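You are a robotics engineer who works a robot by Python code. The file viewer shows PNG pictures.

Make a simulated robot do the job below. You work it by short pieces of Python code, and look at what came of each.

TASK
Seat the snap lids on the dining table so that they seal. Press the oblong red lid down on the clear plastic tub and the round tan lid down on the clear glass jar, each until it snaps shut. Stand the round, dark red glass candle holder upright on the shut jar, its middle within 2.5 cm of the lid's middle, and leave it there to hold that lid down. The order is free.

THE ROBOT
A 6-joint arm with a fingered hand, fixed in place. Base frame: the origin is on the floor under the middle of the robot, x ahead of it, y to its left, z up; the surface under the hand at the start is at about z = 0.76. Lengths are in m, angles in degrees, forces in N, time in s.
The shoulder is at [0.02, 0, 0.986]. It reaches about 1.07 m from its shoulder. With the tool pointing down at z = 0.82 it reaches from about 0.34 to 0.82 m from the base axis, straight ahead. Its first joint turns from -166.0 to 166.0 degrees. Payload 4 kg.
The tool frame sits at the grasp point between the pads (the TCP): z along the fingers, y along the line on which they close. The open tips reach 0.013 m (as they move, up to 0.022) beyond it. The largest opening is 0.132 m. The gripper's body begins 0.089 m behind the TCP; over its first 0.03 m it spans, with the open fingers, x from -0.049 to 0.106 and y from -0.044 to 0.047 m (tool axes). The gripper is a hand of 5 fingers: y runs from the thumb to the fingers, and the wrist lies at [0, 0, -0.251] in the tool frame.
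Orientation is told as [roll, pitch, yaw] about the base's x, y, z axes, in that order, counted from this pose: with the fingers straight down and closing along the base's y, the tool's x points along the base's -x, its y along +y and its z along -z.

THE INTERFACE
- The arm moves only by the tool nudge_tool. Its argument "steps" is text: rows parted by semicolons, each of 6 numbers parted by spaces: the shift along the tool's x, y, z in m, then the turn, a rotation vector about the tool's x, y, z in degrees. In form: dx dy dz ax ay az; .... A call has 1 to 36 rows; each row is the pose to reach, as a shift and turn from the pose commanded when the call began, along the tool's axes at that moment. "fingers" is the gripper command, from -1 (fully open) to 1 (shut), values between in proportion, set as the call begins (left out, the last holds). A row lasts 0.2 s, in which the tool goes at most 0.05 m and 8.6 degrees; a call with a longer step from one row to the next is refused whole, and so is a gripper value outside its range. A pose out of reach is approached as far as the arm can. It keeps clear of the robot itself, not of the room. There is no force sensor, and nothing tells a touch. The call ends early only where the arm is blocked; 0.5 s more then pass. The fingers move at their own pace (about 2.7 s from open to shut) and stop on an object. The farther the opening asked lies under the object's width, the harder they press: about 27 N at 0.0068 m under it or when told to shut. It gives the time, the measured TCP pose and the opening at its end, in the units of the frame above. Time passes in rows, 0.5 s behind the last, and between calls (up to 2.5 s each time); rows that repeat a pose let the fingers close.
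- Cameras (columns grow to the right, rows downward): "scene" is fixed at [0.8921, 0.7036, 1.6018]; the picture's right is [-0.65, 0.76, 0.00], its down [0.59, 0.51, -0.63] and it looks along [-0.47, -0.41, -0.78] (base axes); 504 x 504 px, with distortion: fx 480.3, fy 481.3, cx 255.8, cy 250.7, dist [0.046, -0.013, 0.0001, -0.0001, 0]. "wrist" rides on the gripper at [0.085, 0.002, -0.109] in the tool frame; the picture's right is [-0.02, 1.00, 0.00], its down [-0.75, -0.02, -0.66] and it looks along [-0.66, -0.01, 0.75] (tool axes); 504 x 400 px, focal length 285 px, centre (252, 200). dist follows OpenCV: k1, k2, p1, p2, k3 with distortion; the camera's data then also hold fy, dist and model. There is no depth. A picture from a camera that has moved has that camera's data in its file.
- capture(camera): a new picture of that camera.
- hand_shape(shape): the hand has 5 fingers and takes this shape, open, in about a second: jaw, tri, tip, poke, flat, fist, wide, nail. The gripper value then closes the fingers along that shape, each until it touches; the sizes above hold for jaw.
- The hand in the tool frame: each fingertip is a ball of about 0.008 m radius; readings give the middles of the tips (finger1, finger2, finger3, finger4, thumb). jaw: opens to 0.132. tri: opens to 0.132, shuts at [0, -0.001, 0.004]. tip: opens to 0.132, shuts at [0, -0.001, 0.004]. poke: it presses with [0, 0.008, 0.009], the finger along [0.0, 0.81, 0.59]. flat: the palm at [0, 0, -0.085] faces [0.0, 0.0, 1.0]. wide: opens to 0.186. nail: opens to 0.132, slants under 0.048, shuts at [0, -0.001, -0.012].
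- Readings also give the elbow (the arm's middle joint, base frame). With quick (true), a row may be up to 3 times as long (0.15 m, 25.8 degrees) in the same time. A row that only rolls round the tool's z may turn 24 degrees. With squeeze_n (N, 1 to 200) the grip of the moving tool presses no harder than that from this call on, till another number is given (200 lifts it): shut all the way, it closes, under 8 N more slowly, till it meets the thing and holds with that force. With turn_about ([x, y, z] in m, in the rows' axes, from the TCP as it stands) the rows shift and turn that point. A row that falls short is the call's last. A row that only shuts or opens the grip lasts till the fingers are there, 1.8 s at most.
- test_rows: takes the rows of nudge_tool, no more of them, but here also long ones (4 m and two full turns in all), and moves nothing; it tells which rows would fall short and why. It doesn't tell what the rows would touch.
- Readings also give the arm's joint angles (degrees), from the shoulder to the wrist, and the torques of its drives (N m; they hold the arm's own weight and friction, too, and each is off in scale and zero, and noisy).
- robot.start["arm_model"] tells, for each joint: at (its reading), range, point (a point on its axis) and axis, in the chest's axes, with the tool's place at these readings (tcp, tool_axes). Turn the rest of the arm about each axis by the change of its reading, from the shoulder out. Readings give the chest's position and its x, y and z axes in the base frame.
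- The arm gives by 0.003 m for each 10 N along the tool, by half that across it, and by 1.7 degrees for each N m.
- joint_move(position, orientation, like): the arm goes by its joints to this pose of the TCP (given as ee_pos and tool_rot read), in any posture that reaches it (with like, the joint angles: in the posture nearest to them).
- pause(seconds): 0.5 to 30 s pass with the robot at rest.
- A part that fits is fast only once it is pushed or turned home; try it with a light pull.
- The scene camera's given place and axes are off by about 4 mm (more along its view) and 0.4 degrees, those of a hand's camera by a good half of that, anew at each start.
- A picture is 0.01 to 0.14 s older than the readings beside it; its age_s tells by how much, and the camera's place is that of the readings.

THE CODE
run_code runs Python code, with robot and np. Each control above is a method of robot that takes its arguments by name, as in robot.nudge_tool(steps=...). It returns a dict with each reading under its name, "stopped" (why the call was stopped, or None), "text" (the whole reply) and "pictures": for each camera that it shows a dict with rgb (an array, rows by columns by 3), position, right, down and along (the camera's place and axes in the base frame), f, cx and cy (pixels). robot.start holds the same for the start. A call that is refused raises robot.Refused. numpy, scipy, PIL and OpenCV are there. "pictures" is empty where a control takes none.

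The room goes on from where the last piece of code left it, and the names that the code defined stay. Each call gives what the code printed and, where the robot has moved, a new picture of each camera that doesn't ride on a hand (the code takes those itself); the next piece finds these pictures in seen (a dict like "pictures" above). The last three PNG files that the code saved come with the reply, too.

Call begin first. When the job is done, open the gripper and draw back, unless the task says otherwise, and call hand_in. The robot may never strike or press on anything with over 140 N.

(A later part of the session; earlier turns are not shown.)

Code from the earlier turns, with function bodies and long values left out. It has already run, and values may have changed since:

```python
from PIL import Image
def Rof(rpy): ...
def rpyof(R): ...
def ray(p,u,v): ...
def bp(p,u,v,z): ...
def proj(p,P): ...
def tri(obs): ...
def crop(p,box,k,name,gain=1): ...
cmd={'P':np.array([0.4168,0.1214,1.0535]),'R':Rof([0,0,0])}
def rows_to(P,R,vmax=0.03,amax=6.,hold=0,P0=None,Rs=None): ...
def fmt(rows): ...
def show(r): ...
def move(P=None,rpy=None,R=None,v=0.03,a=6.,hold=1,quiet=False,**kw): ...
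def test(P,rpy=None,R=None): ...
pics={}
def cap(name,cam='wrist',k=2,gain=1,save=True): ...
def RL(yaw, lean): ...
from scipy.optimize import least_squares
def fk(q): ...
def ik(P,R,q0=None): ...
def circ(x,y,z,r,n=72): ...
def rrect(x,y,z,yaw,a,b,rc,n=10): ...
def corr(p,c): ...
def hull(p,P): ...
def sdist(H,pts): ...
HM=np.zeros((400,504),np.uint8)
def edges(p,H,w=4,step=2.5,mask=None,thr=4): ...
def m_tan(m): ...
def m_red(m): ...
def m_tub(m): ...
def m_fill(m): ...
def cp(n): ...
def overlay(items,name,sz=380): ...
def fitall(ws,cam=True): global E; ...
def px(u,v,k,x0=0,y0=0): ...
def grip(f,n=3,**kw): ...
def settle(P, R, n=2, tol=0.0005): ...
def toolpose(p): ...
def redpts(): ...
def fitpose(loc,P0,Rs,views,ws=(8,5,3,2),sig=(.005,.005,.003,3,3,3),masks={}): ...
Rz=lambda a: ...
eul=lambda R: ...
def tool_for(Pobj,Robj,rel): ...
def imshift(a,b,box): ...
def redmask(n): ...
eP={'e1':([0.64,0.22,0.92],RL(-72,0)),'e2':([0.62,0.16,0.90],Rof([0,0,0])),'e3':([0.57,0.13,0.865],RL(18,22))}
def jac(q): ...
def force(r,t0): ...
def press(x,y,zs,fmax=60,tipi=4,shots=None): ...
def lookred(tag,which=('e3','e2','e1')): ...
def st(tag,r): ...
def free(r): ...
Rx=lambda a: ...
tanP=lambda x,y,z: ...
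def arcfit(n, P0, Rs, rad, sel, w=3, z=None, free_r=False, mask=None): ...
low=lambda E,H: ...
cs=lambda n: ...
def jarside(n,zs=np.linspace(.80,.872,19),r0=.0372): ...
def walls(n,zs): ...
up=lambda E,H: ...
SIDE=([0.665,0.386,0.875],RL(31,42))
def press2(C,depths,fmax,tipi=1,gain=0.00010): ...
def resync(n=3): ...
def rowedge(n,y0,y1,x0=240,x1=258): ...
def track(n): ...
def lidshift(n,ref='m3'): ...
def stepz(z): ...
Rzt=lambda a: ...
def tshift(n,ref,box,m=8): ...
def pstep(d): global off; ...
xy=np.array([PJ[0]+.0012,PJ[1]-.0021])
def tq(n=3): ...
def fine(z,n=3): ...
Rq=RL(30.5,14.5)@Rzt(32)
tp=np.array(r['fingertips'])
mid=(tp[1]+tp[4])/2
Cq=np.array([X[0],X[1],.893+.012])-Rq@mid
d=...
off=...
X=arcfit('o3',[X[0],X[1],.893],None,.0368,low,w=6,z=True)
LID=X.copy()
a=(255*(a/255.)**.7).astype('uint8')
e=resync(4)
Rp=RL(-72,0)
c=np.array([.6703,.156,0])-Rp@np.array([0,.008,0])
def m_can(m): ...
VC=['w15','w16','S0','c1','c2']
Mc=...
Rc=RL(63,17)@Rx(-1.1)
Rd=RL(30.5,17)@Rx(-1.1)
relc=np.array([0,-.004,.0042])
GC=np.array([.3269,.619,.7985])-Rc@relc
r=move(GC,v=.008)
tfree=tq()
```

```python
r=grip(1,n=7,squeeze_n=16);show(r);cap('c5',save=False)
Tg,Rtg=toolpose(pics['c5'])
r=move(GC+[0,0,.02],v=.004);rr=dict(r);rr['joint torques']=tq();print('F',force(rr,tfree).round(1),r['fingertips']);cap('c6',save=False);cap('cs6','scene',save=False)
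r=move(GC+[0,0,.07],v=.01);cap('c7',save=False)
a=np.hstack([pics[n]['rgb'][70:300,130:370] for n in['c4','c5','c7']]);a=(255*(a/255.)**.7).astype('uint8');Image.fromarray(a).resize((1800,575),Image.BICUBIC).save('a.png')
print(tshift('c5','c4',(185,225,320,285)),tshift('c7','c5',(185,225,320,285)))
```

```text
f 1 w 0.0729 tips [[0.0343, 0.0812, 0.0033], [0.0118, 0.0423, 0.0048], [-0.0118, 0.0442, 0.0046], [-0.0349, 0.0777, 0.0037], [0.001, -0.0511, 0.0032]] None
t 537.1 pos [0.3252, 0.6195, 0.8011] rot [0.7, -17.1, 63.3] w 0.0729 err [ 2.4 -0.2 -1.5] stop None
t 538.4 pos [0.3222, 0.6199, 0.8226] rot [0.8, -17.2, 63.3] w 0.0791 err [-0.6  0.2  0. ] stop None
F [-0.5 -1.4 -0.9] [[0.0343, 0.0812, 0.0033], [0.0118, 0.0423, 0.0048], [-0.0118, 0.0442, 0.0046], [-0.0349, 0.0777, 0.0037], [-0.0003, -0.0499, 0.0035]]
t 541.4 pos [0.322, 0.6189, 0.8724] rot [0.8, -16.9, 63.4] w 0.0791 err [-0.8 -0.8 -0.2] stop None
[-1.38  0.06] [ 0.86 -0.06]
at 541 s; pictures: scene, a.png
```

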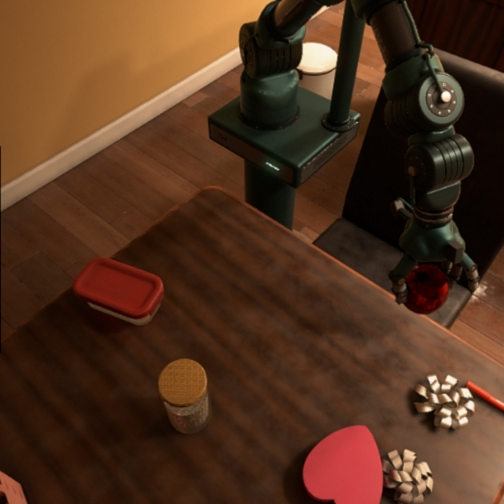

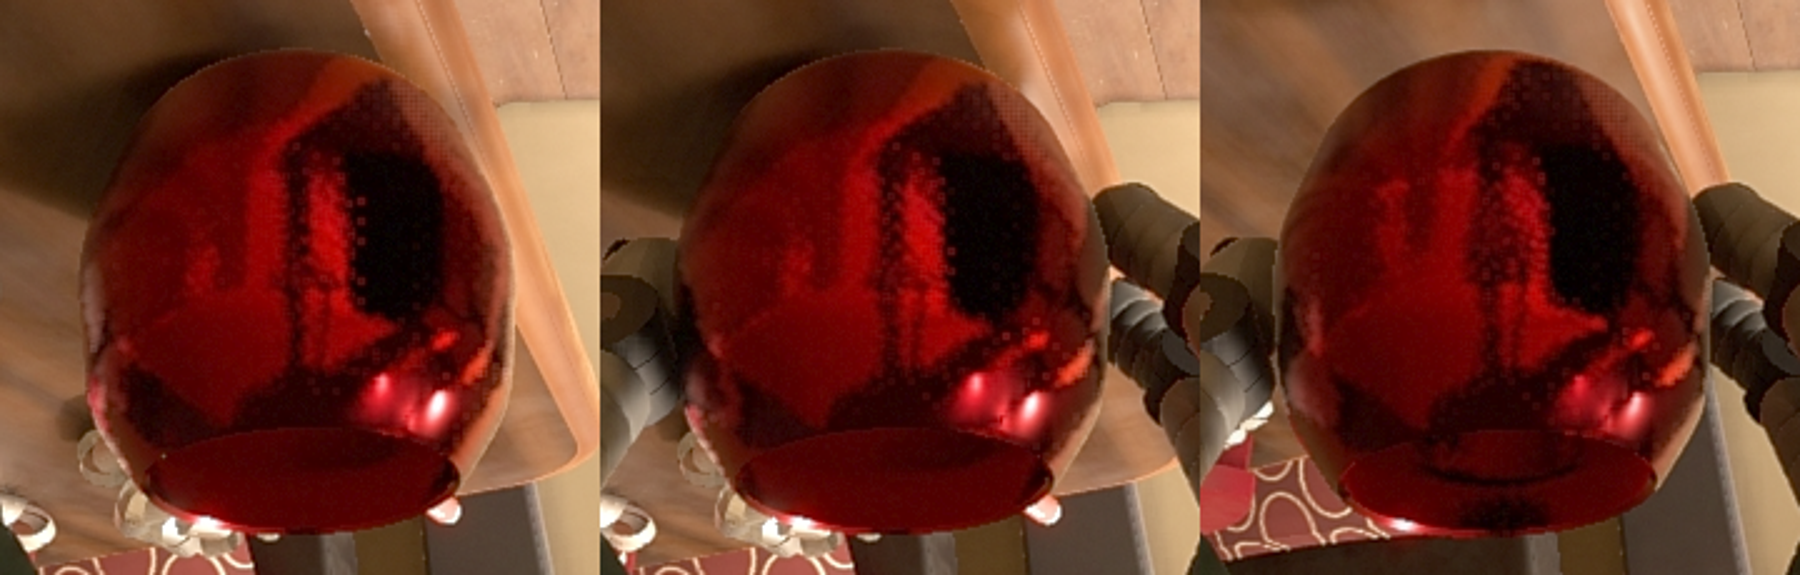

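```python
move([0.34,0.60,.98],v=.02)
move([0.55,0.50,.985],R=RL(44,17)@Rx(-1.1),v=.025)
move([0.70,0.41,.98],R=Rd,v=.025)
xy=np.array([.736,.4233])
move([*xy,.972],v=.012);r=move([*xy,.958],v=.007)
cap('c8');cap('cs8','scene',save=False)
T,Rt=toolpose(pics['c8']);relb=Rtg.T@(np.array([.3269,.619,.76])-Tg)+[0,-.0005,0];B=T+Rt@relb;print('base',B)
Mh=Mc.copy();Mh[:2]=B[:2];Mh[[2,4,5]]+=B[2]-.76
overlay([(n,[hull(cp(n),m_can(Mh)),proj(cp(n),circ(*LID,.0372)),proj(cp(n),circ(LID[0],LID[1],.8427,.0355))],None) for n in['c8','cs8']],'a.png',800)
```

```text
t 543.0 pos [0.3399, 0.6001, 0.977] rot [0.9, -17.2, 63.4] w 0.0791 err [-0.1  0.1 -3. ] stop None
t 545.4 pos [0.5504, 0.5, 0.9825] rot [1.3, -17.2, 43.9] w 0.0791 err [ 0.4 -0.  -2.5] stop None
t 547.3 pos [0.7007, 0.4084, 0.9784] rot [1.2, -17.3, 30.2] w 0.079 err [ 0.7 -1.6 -1.6] stop None
t 548.5 pos [0.7357, 0.4233, 0.9702] rot [1.2, -17.3, 30.3] w 0.079 err [-0.3  0.  -1.8] stop None
t 549.4 pos [0.7355, 0.4225, 0.9578] rot [1.2, -17.3, 30.3] w 0.079 err [-0.5 -0.8 -0.2] stop None
base [0.7379 0.4218 0.9152]
at 549 s; pictures: scene, c8.png, a.png
```

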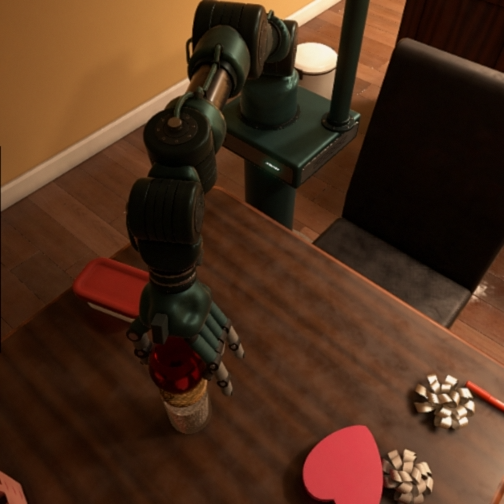

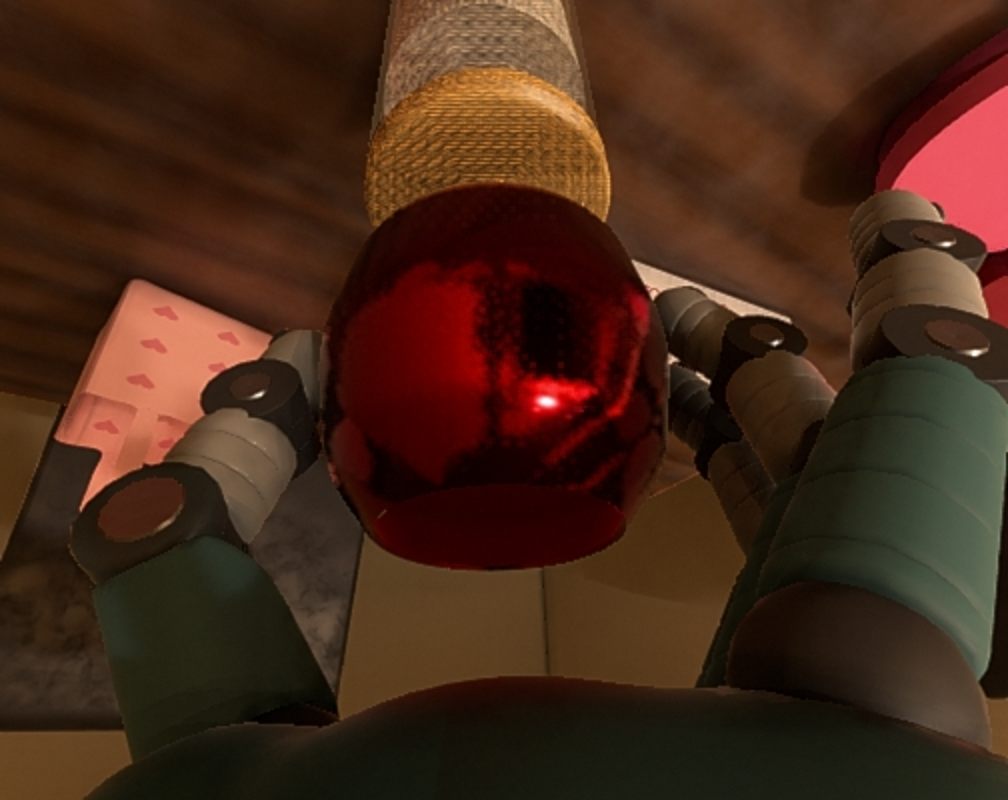

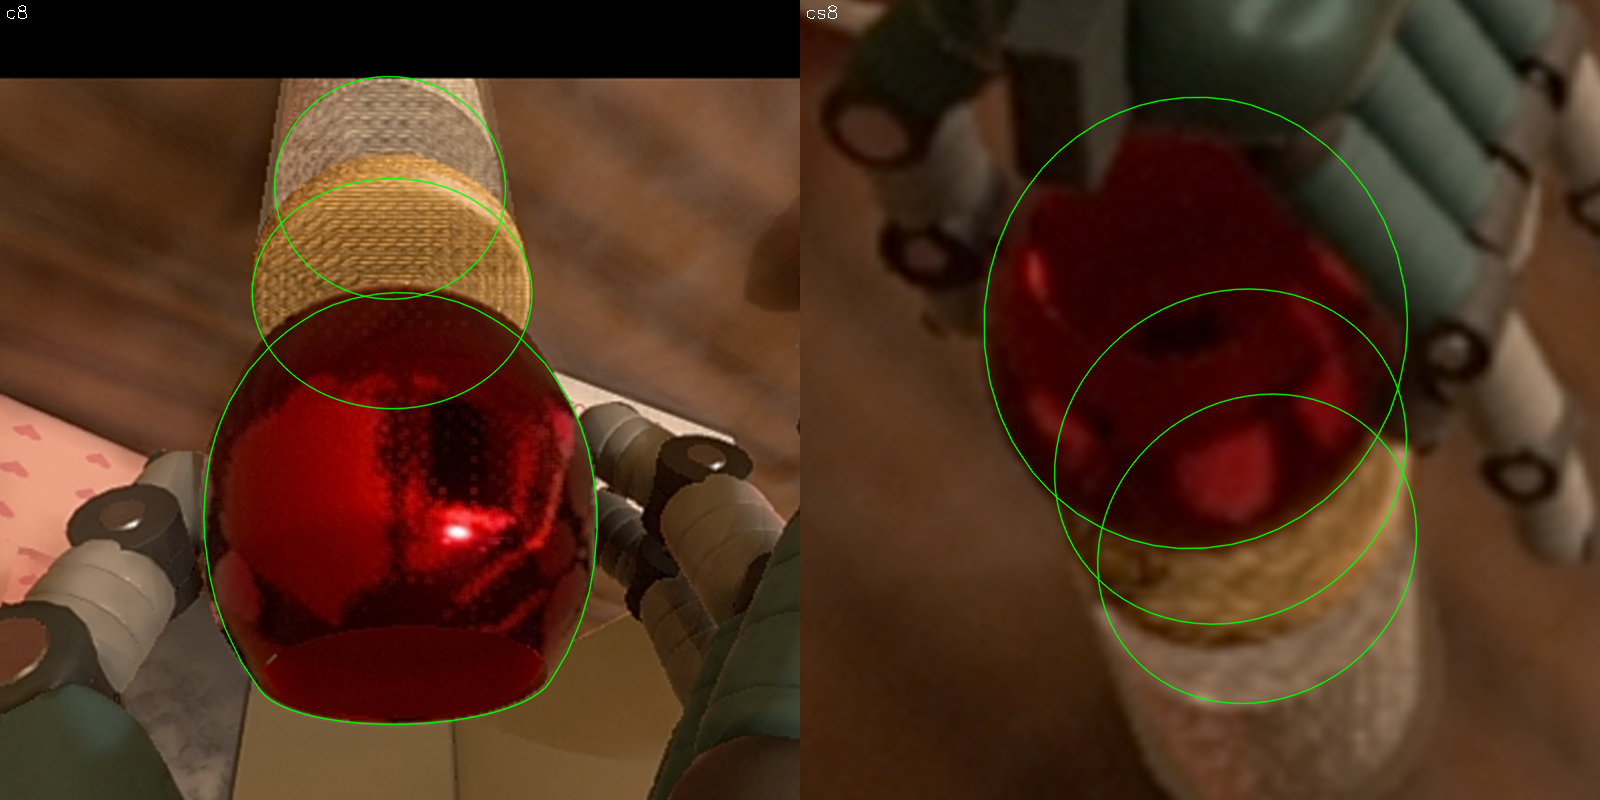

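```python
xy=xy+[.0003,-.0005]
move([*xy,.944],v=.005);tfree=tq()
for z in np.arange(.941,.927,-.0015):
    r=dict(move([*xy,z],v=.003,quiet=True));r['joint torques']=(tq(1)+np.array(r['joint torques']))/2;F=force(r,tfree)
    print('cmd %.4f'%z,r['ee_pos'],'give %.1f'%(1000*(r['ee_pos'][2]-z)),F.round(1))
    if F[2]>2.5: break
cap('c9')
```

```text
t 550.3 pos [0.7356, 0.424, 0.9427] rot [1.2, -17.3, 30.3] w 0.079 err [-0.7  1.2 -1.3] stop None
cmd 0.9410 [0.7357, 0.4226, 0.9394] give -1.6 [-0.  -0.5 -0.6]
cmd 0.9395 [0.7351, 0.421, 0.9379] give -1.6 [ 0.4 -0.2 -0.1]
cmd 0.9380 [0.7363, 0.4231, 0.9365] give -1.5 [ 0.2 -0.5 -0. ]
cmd 0.9365 [0.7357, 0.4232, 0.9364] give -0.1 [ 0.8 -0.5  0.3]
cmd 0.9350 [0.736, 0.423, 0.9361] give 1.1 [0.1 1.5 3.2]
at 557 s; pictures: scene, c9.png
```

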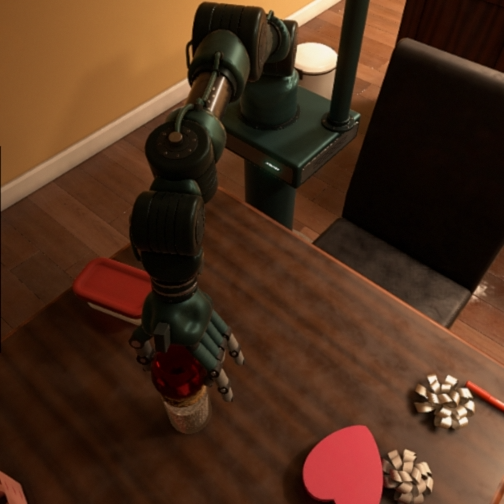

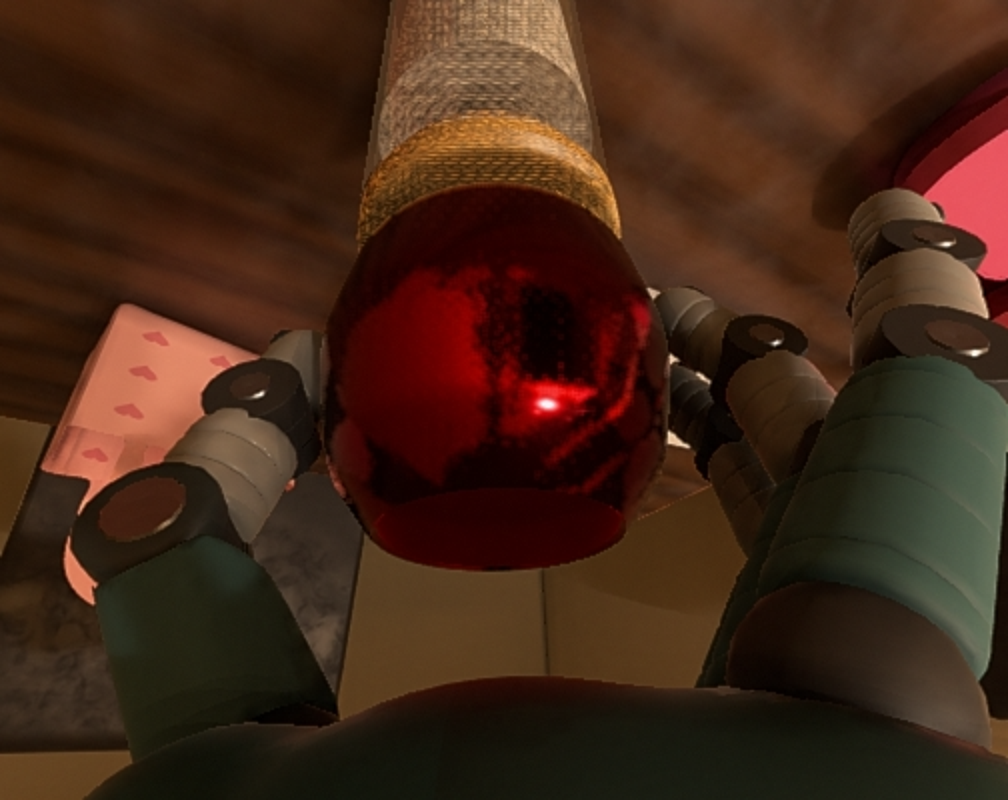

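```python
grip(-.45,n=3);grip(-1,n=5);cap('z0',save=False)
move(cmd['P']-Rd[:,2]*.085,v=.01)
move([0.655,0.375,1.0],R=RL(30,20),v=.015)
robot.hand_shape(shape='jaw');grip(-1,n=3);cap('z1',save=False)
move([0.62,0.353,0.95],R=RL(30,32),v=.02);move([0.635,0.362,0.895],R=RL(30,42),v=.015);cap('z2')
move([0.62,0.353,0.96],R=RL(30,25),v=.02)
move([0.665,0.30,0.96],R=RL(62,20),v=.02);cap('z3',save=False);cap('zs','scene',save=False)
def can_at(x,y,z):
    m=Mc.copy();m[:2]=x,y;m[[2,4,5]]+=z-.76;return m_can(m)
loc=can_at(0,0,0)
P,Rr,pt=fitpose(loc,np.array([.738,.421,.8935]),np.eye(3),['z1','z2','z3'],ws=(4,2),sig=(.005,.005,.003,1,1,.01),masks={n:HM for n in['z1','z2','z3']});print('holder base',P,eul(Rr))
for n in['z1','z3']: print('jar',arcfit(n,[.738,.421,.8427],None,.0355,lambda E,H:E[:,1]<H[:,1].mean()+5,z=True))
overlay([(n,[hull(cp(n),pt),proj(cp(n),circ(*LID,.0372)),proj(cp(n),circ(LID[0],LID[1],.761,.037))],None) for n in['z1','z2','z3','zs']],'a.png',650)
```

```text
f -0.45 w 0.0961 tips [[0.0356, 0.1, -0.0101], [0.0122, 0.0556, 0.005], [-0.0123, 0.0557, 0.0048], [-0.0351, 0.1017, -0.0115], [-0.0006, -0.0589, 0.0027]] None
f -1 w 0.1321 tips [[0.0343, 0.0997, -0.0091], [0.0121, 0.0743, 0.0047], [-0.0118, 0.0738, 0.0051], [-0.0351, 0.1017, -0.0115], [-0.0005, -0.0762, 0.0032]] None
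t 563.5 pos [0.7139, 0.4091, 1.0152] rot [1.1, -17.0, 30.5] w 0.1321 err [-1.8  0.3 -1.1] stop None
t 565.0 pos [0.6536, 0.3735, 0.9991] rot [-0.2, -20.1, 30.3] w 0.1321 err [-1.4 -1.5 -0.9] stop None
f -1 w 0.1321 tips [[0.035, 0.0744, 0.0048], [0.0121, 0.0743, 0.0047], [-0.0118, 0.0738, 0.0051], [-0.0347, 0.0742, 0.0044], [-0.0005, -0.0762, 0.0032]] None
t 568.0 pos [0.6212, 0.3528, 0.9511] rot [-0.2, -32.1, 30.3] w 0.1321 err [ 1.2 -0.2  1.1] stop None
t 569.3 pos [0.6358, 0.3633, 0.8938] rot [-0.1, -42.2, 30.1] w 0.1321 err [ 0.8  1.3 -1.2] stop None
t 570.6 pos [0.6194, 0.3527, 0.9595] rot [0.2, -25.2, 30.0] w 0.1321 err [-0.6 -0.3 -0.5] stop None
t 572.4 pos [0.6653, 0.2992, 0.9585] rot [-0.1, -20.0, 61.9] w 0.1321 err [ 0.3 -0.8 -1.5] stop None
holder base [0.7397 0.4221 0.894 ] [ 0.7921 -0.6526 -0.0045]
jar [0.7396 0.4209 0.8425]
jar [0.741  0.4223 0.8427]
at 572 s; pictures: scene, z2.png, a.png
```

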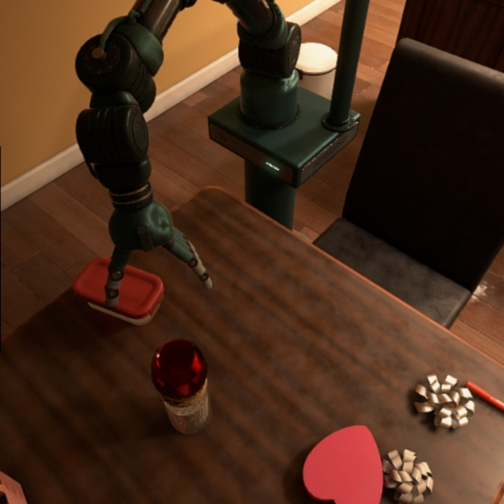

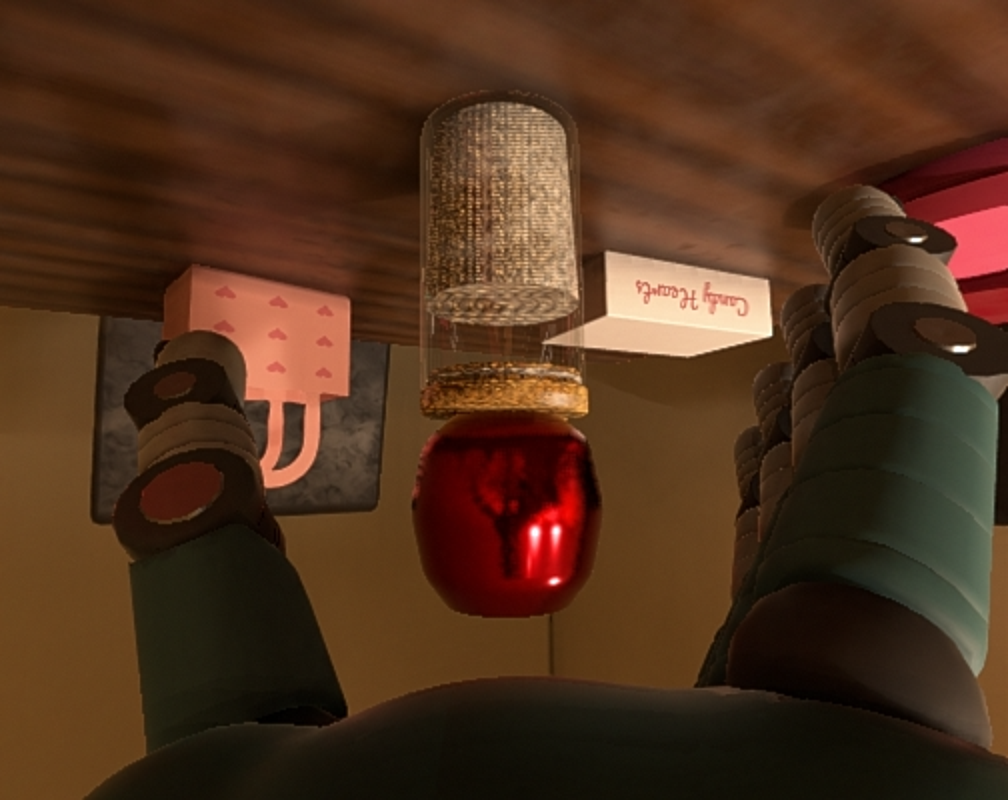

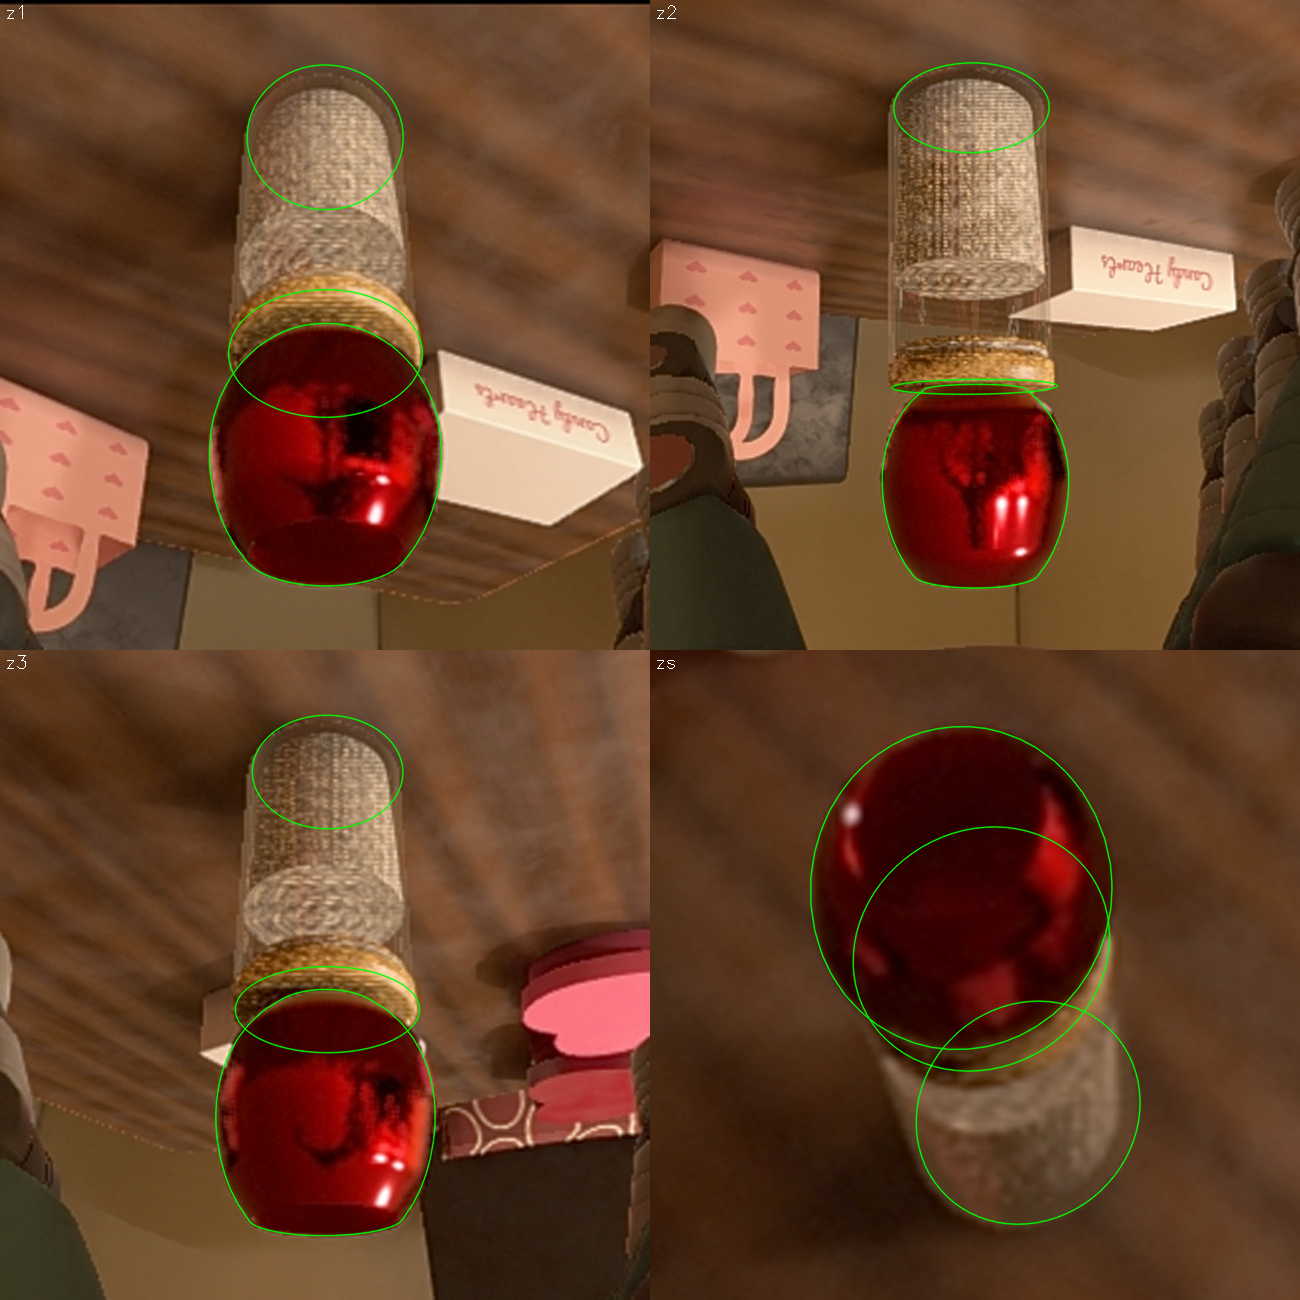

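```python
move([0.57,0.20,0.96],R=RL(25,15),v=.025)
move(eP['e3'][0],R=eP['e3'][1],v=.02);cap('z4',save=False);crop(pics['z4'],(130,100,380,300),4,'a.png',1.4)
move([0.52,0.15,0.98],R=RL(10,8),v=.025)
move([0.42,0.16,1.05],R=RL(0,0),v=.03)
robot.pause(seconds=4)
cap('zf','scene',save=False)
Image.fromarray(np.hstack([pics['S0']['rgb'],pics['zf']['rgb']])).resize((1814,907),Image.LANCZOS).save('b.png')
```

```text
t 574.2 pos [0.57, 0.2012, 0.9592] rot [0.1, -15.1, 24.9] w 0.1321 err [-0.   1.2 -0.8] stop None
t 575.9 pos [0.5709, 0.1303, 0.8655] rot [0.1, -21.8, 18.0] w 0.1321 err [0.9 0.3 0.5] stop None
t 577.5 pos [0.5191, 0.1495, 0.9763] rot [-0.3, -8.1, 9.9] w 0.1321 err [-0.9 -0.5 -3.7] stop None
t 579.2 pos [0.4196, 0.1587, 1.0491] rot [0.0, -0.1, -0.1] w 0.1321 err [-0.4 -1.3 -0.9] stop None
at 583 s; pictures: scene, a.png, b.png
```

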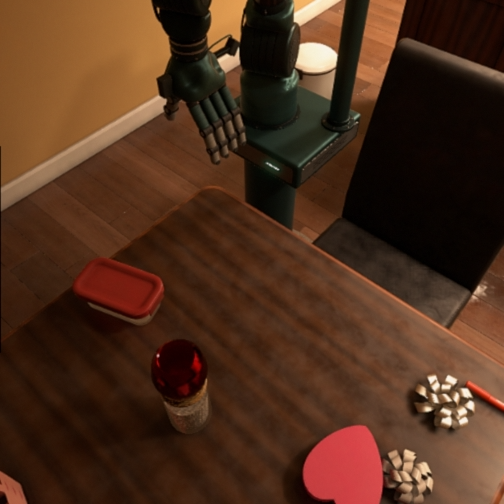

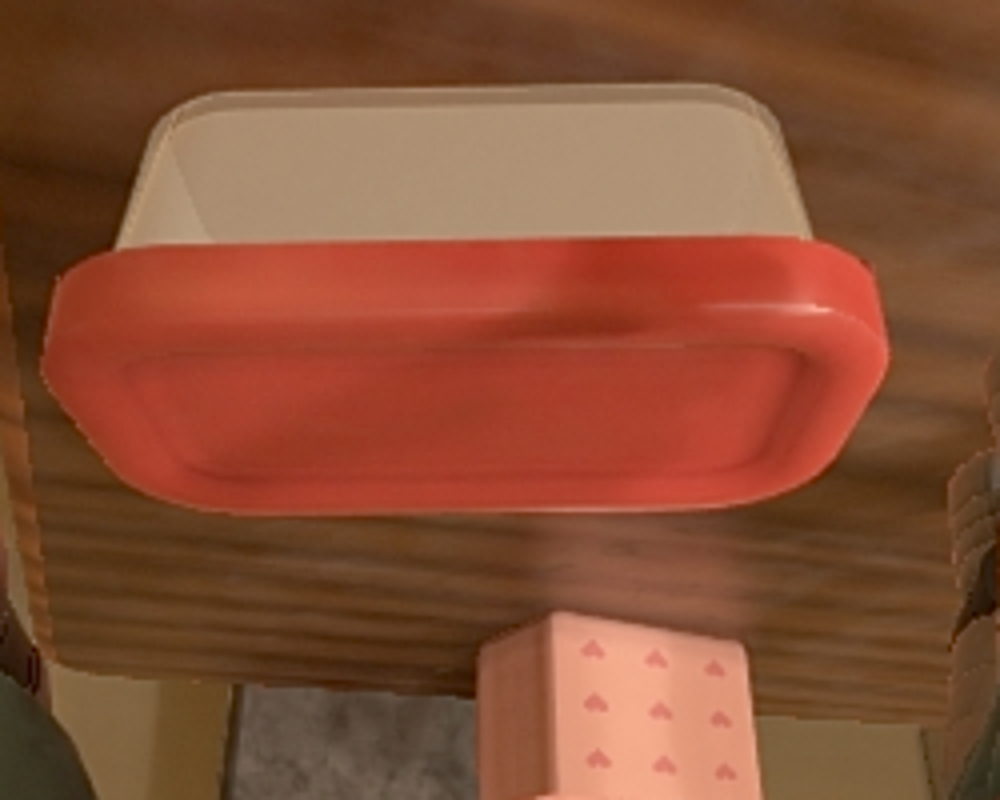

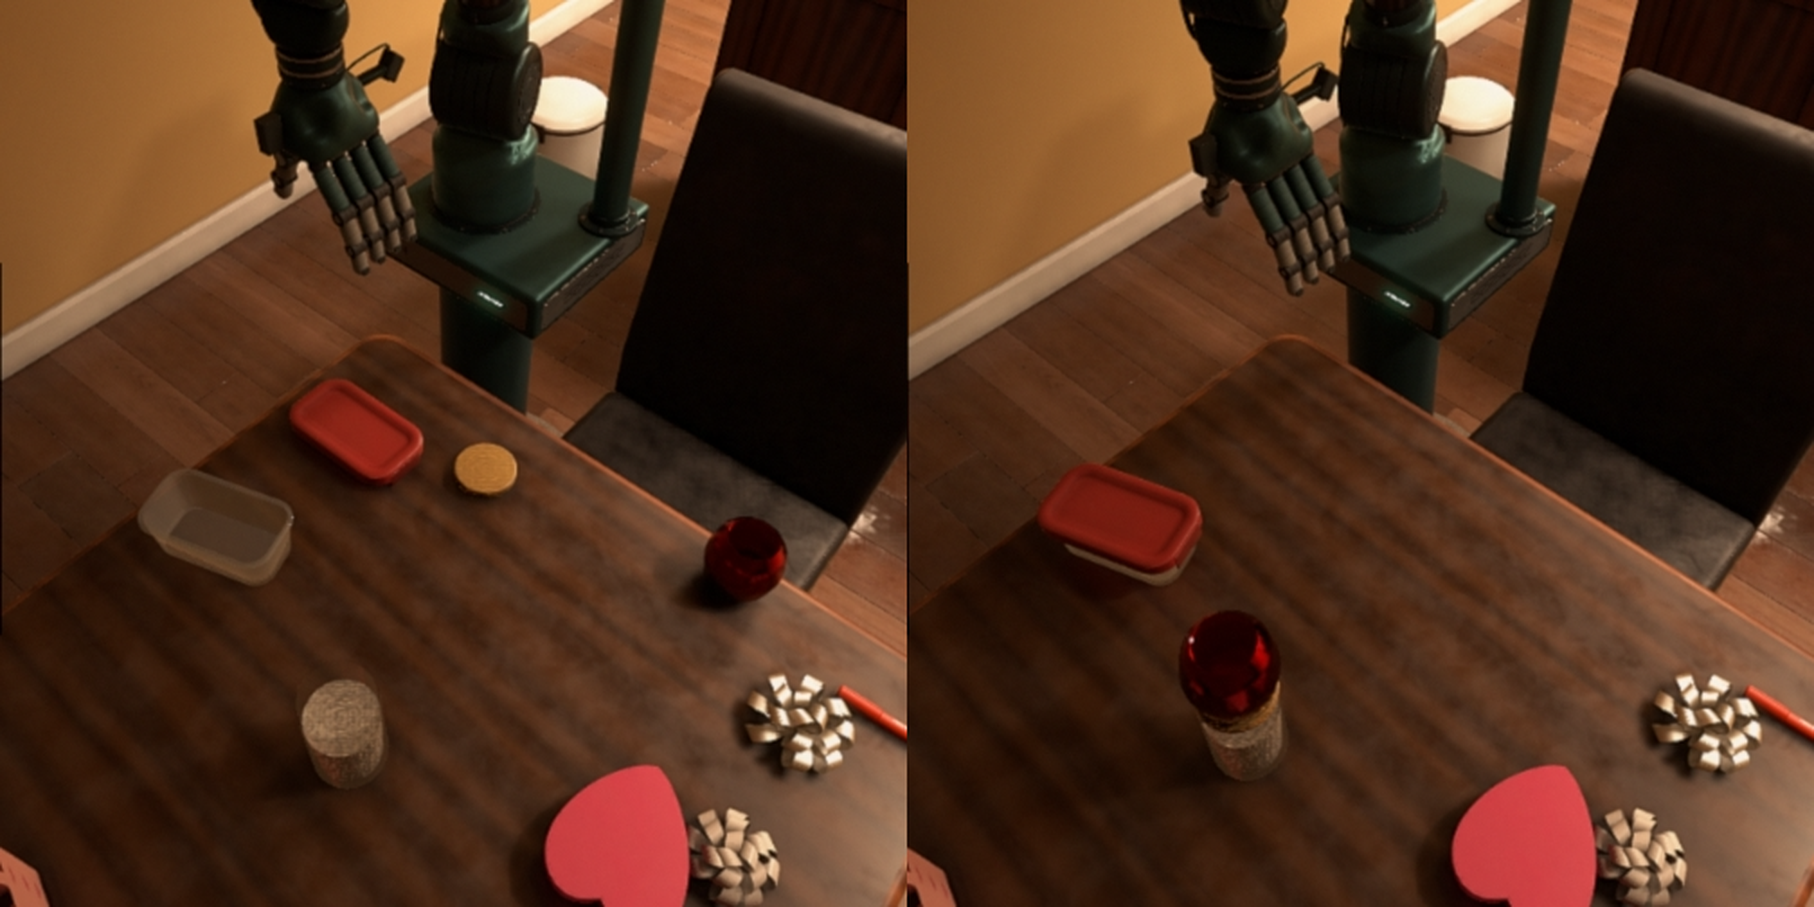

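Request:
hand_in()

```text
Handed in.
```

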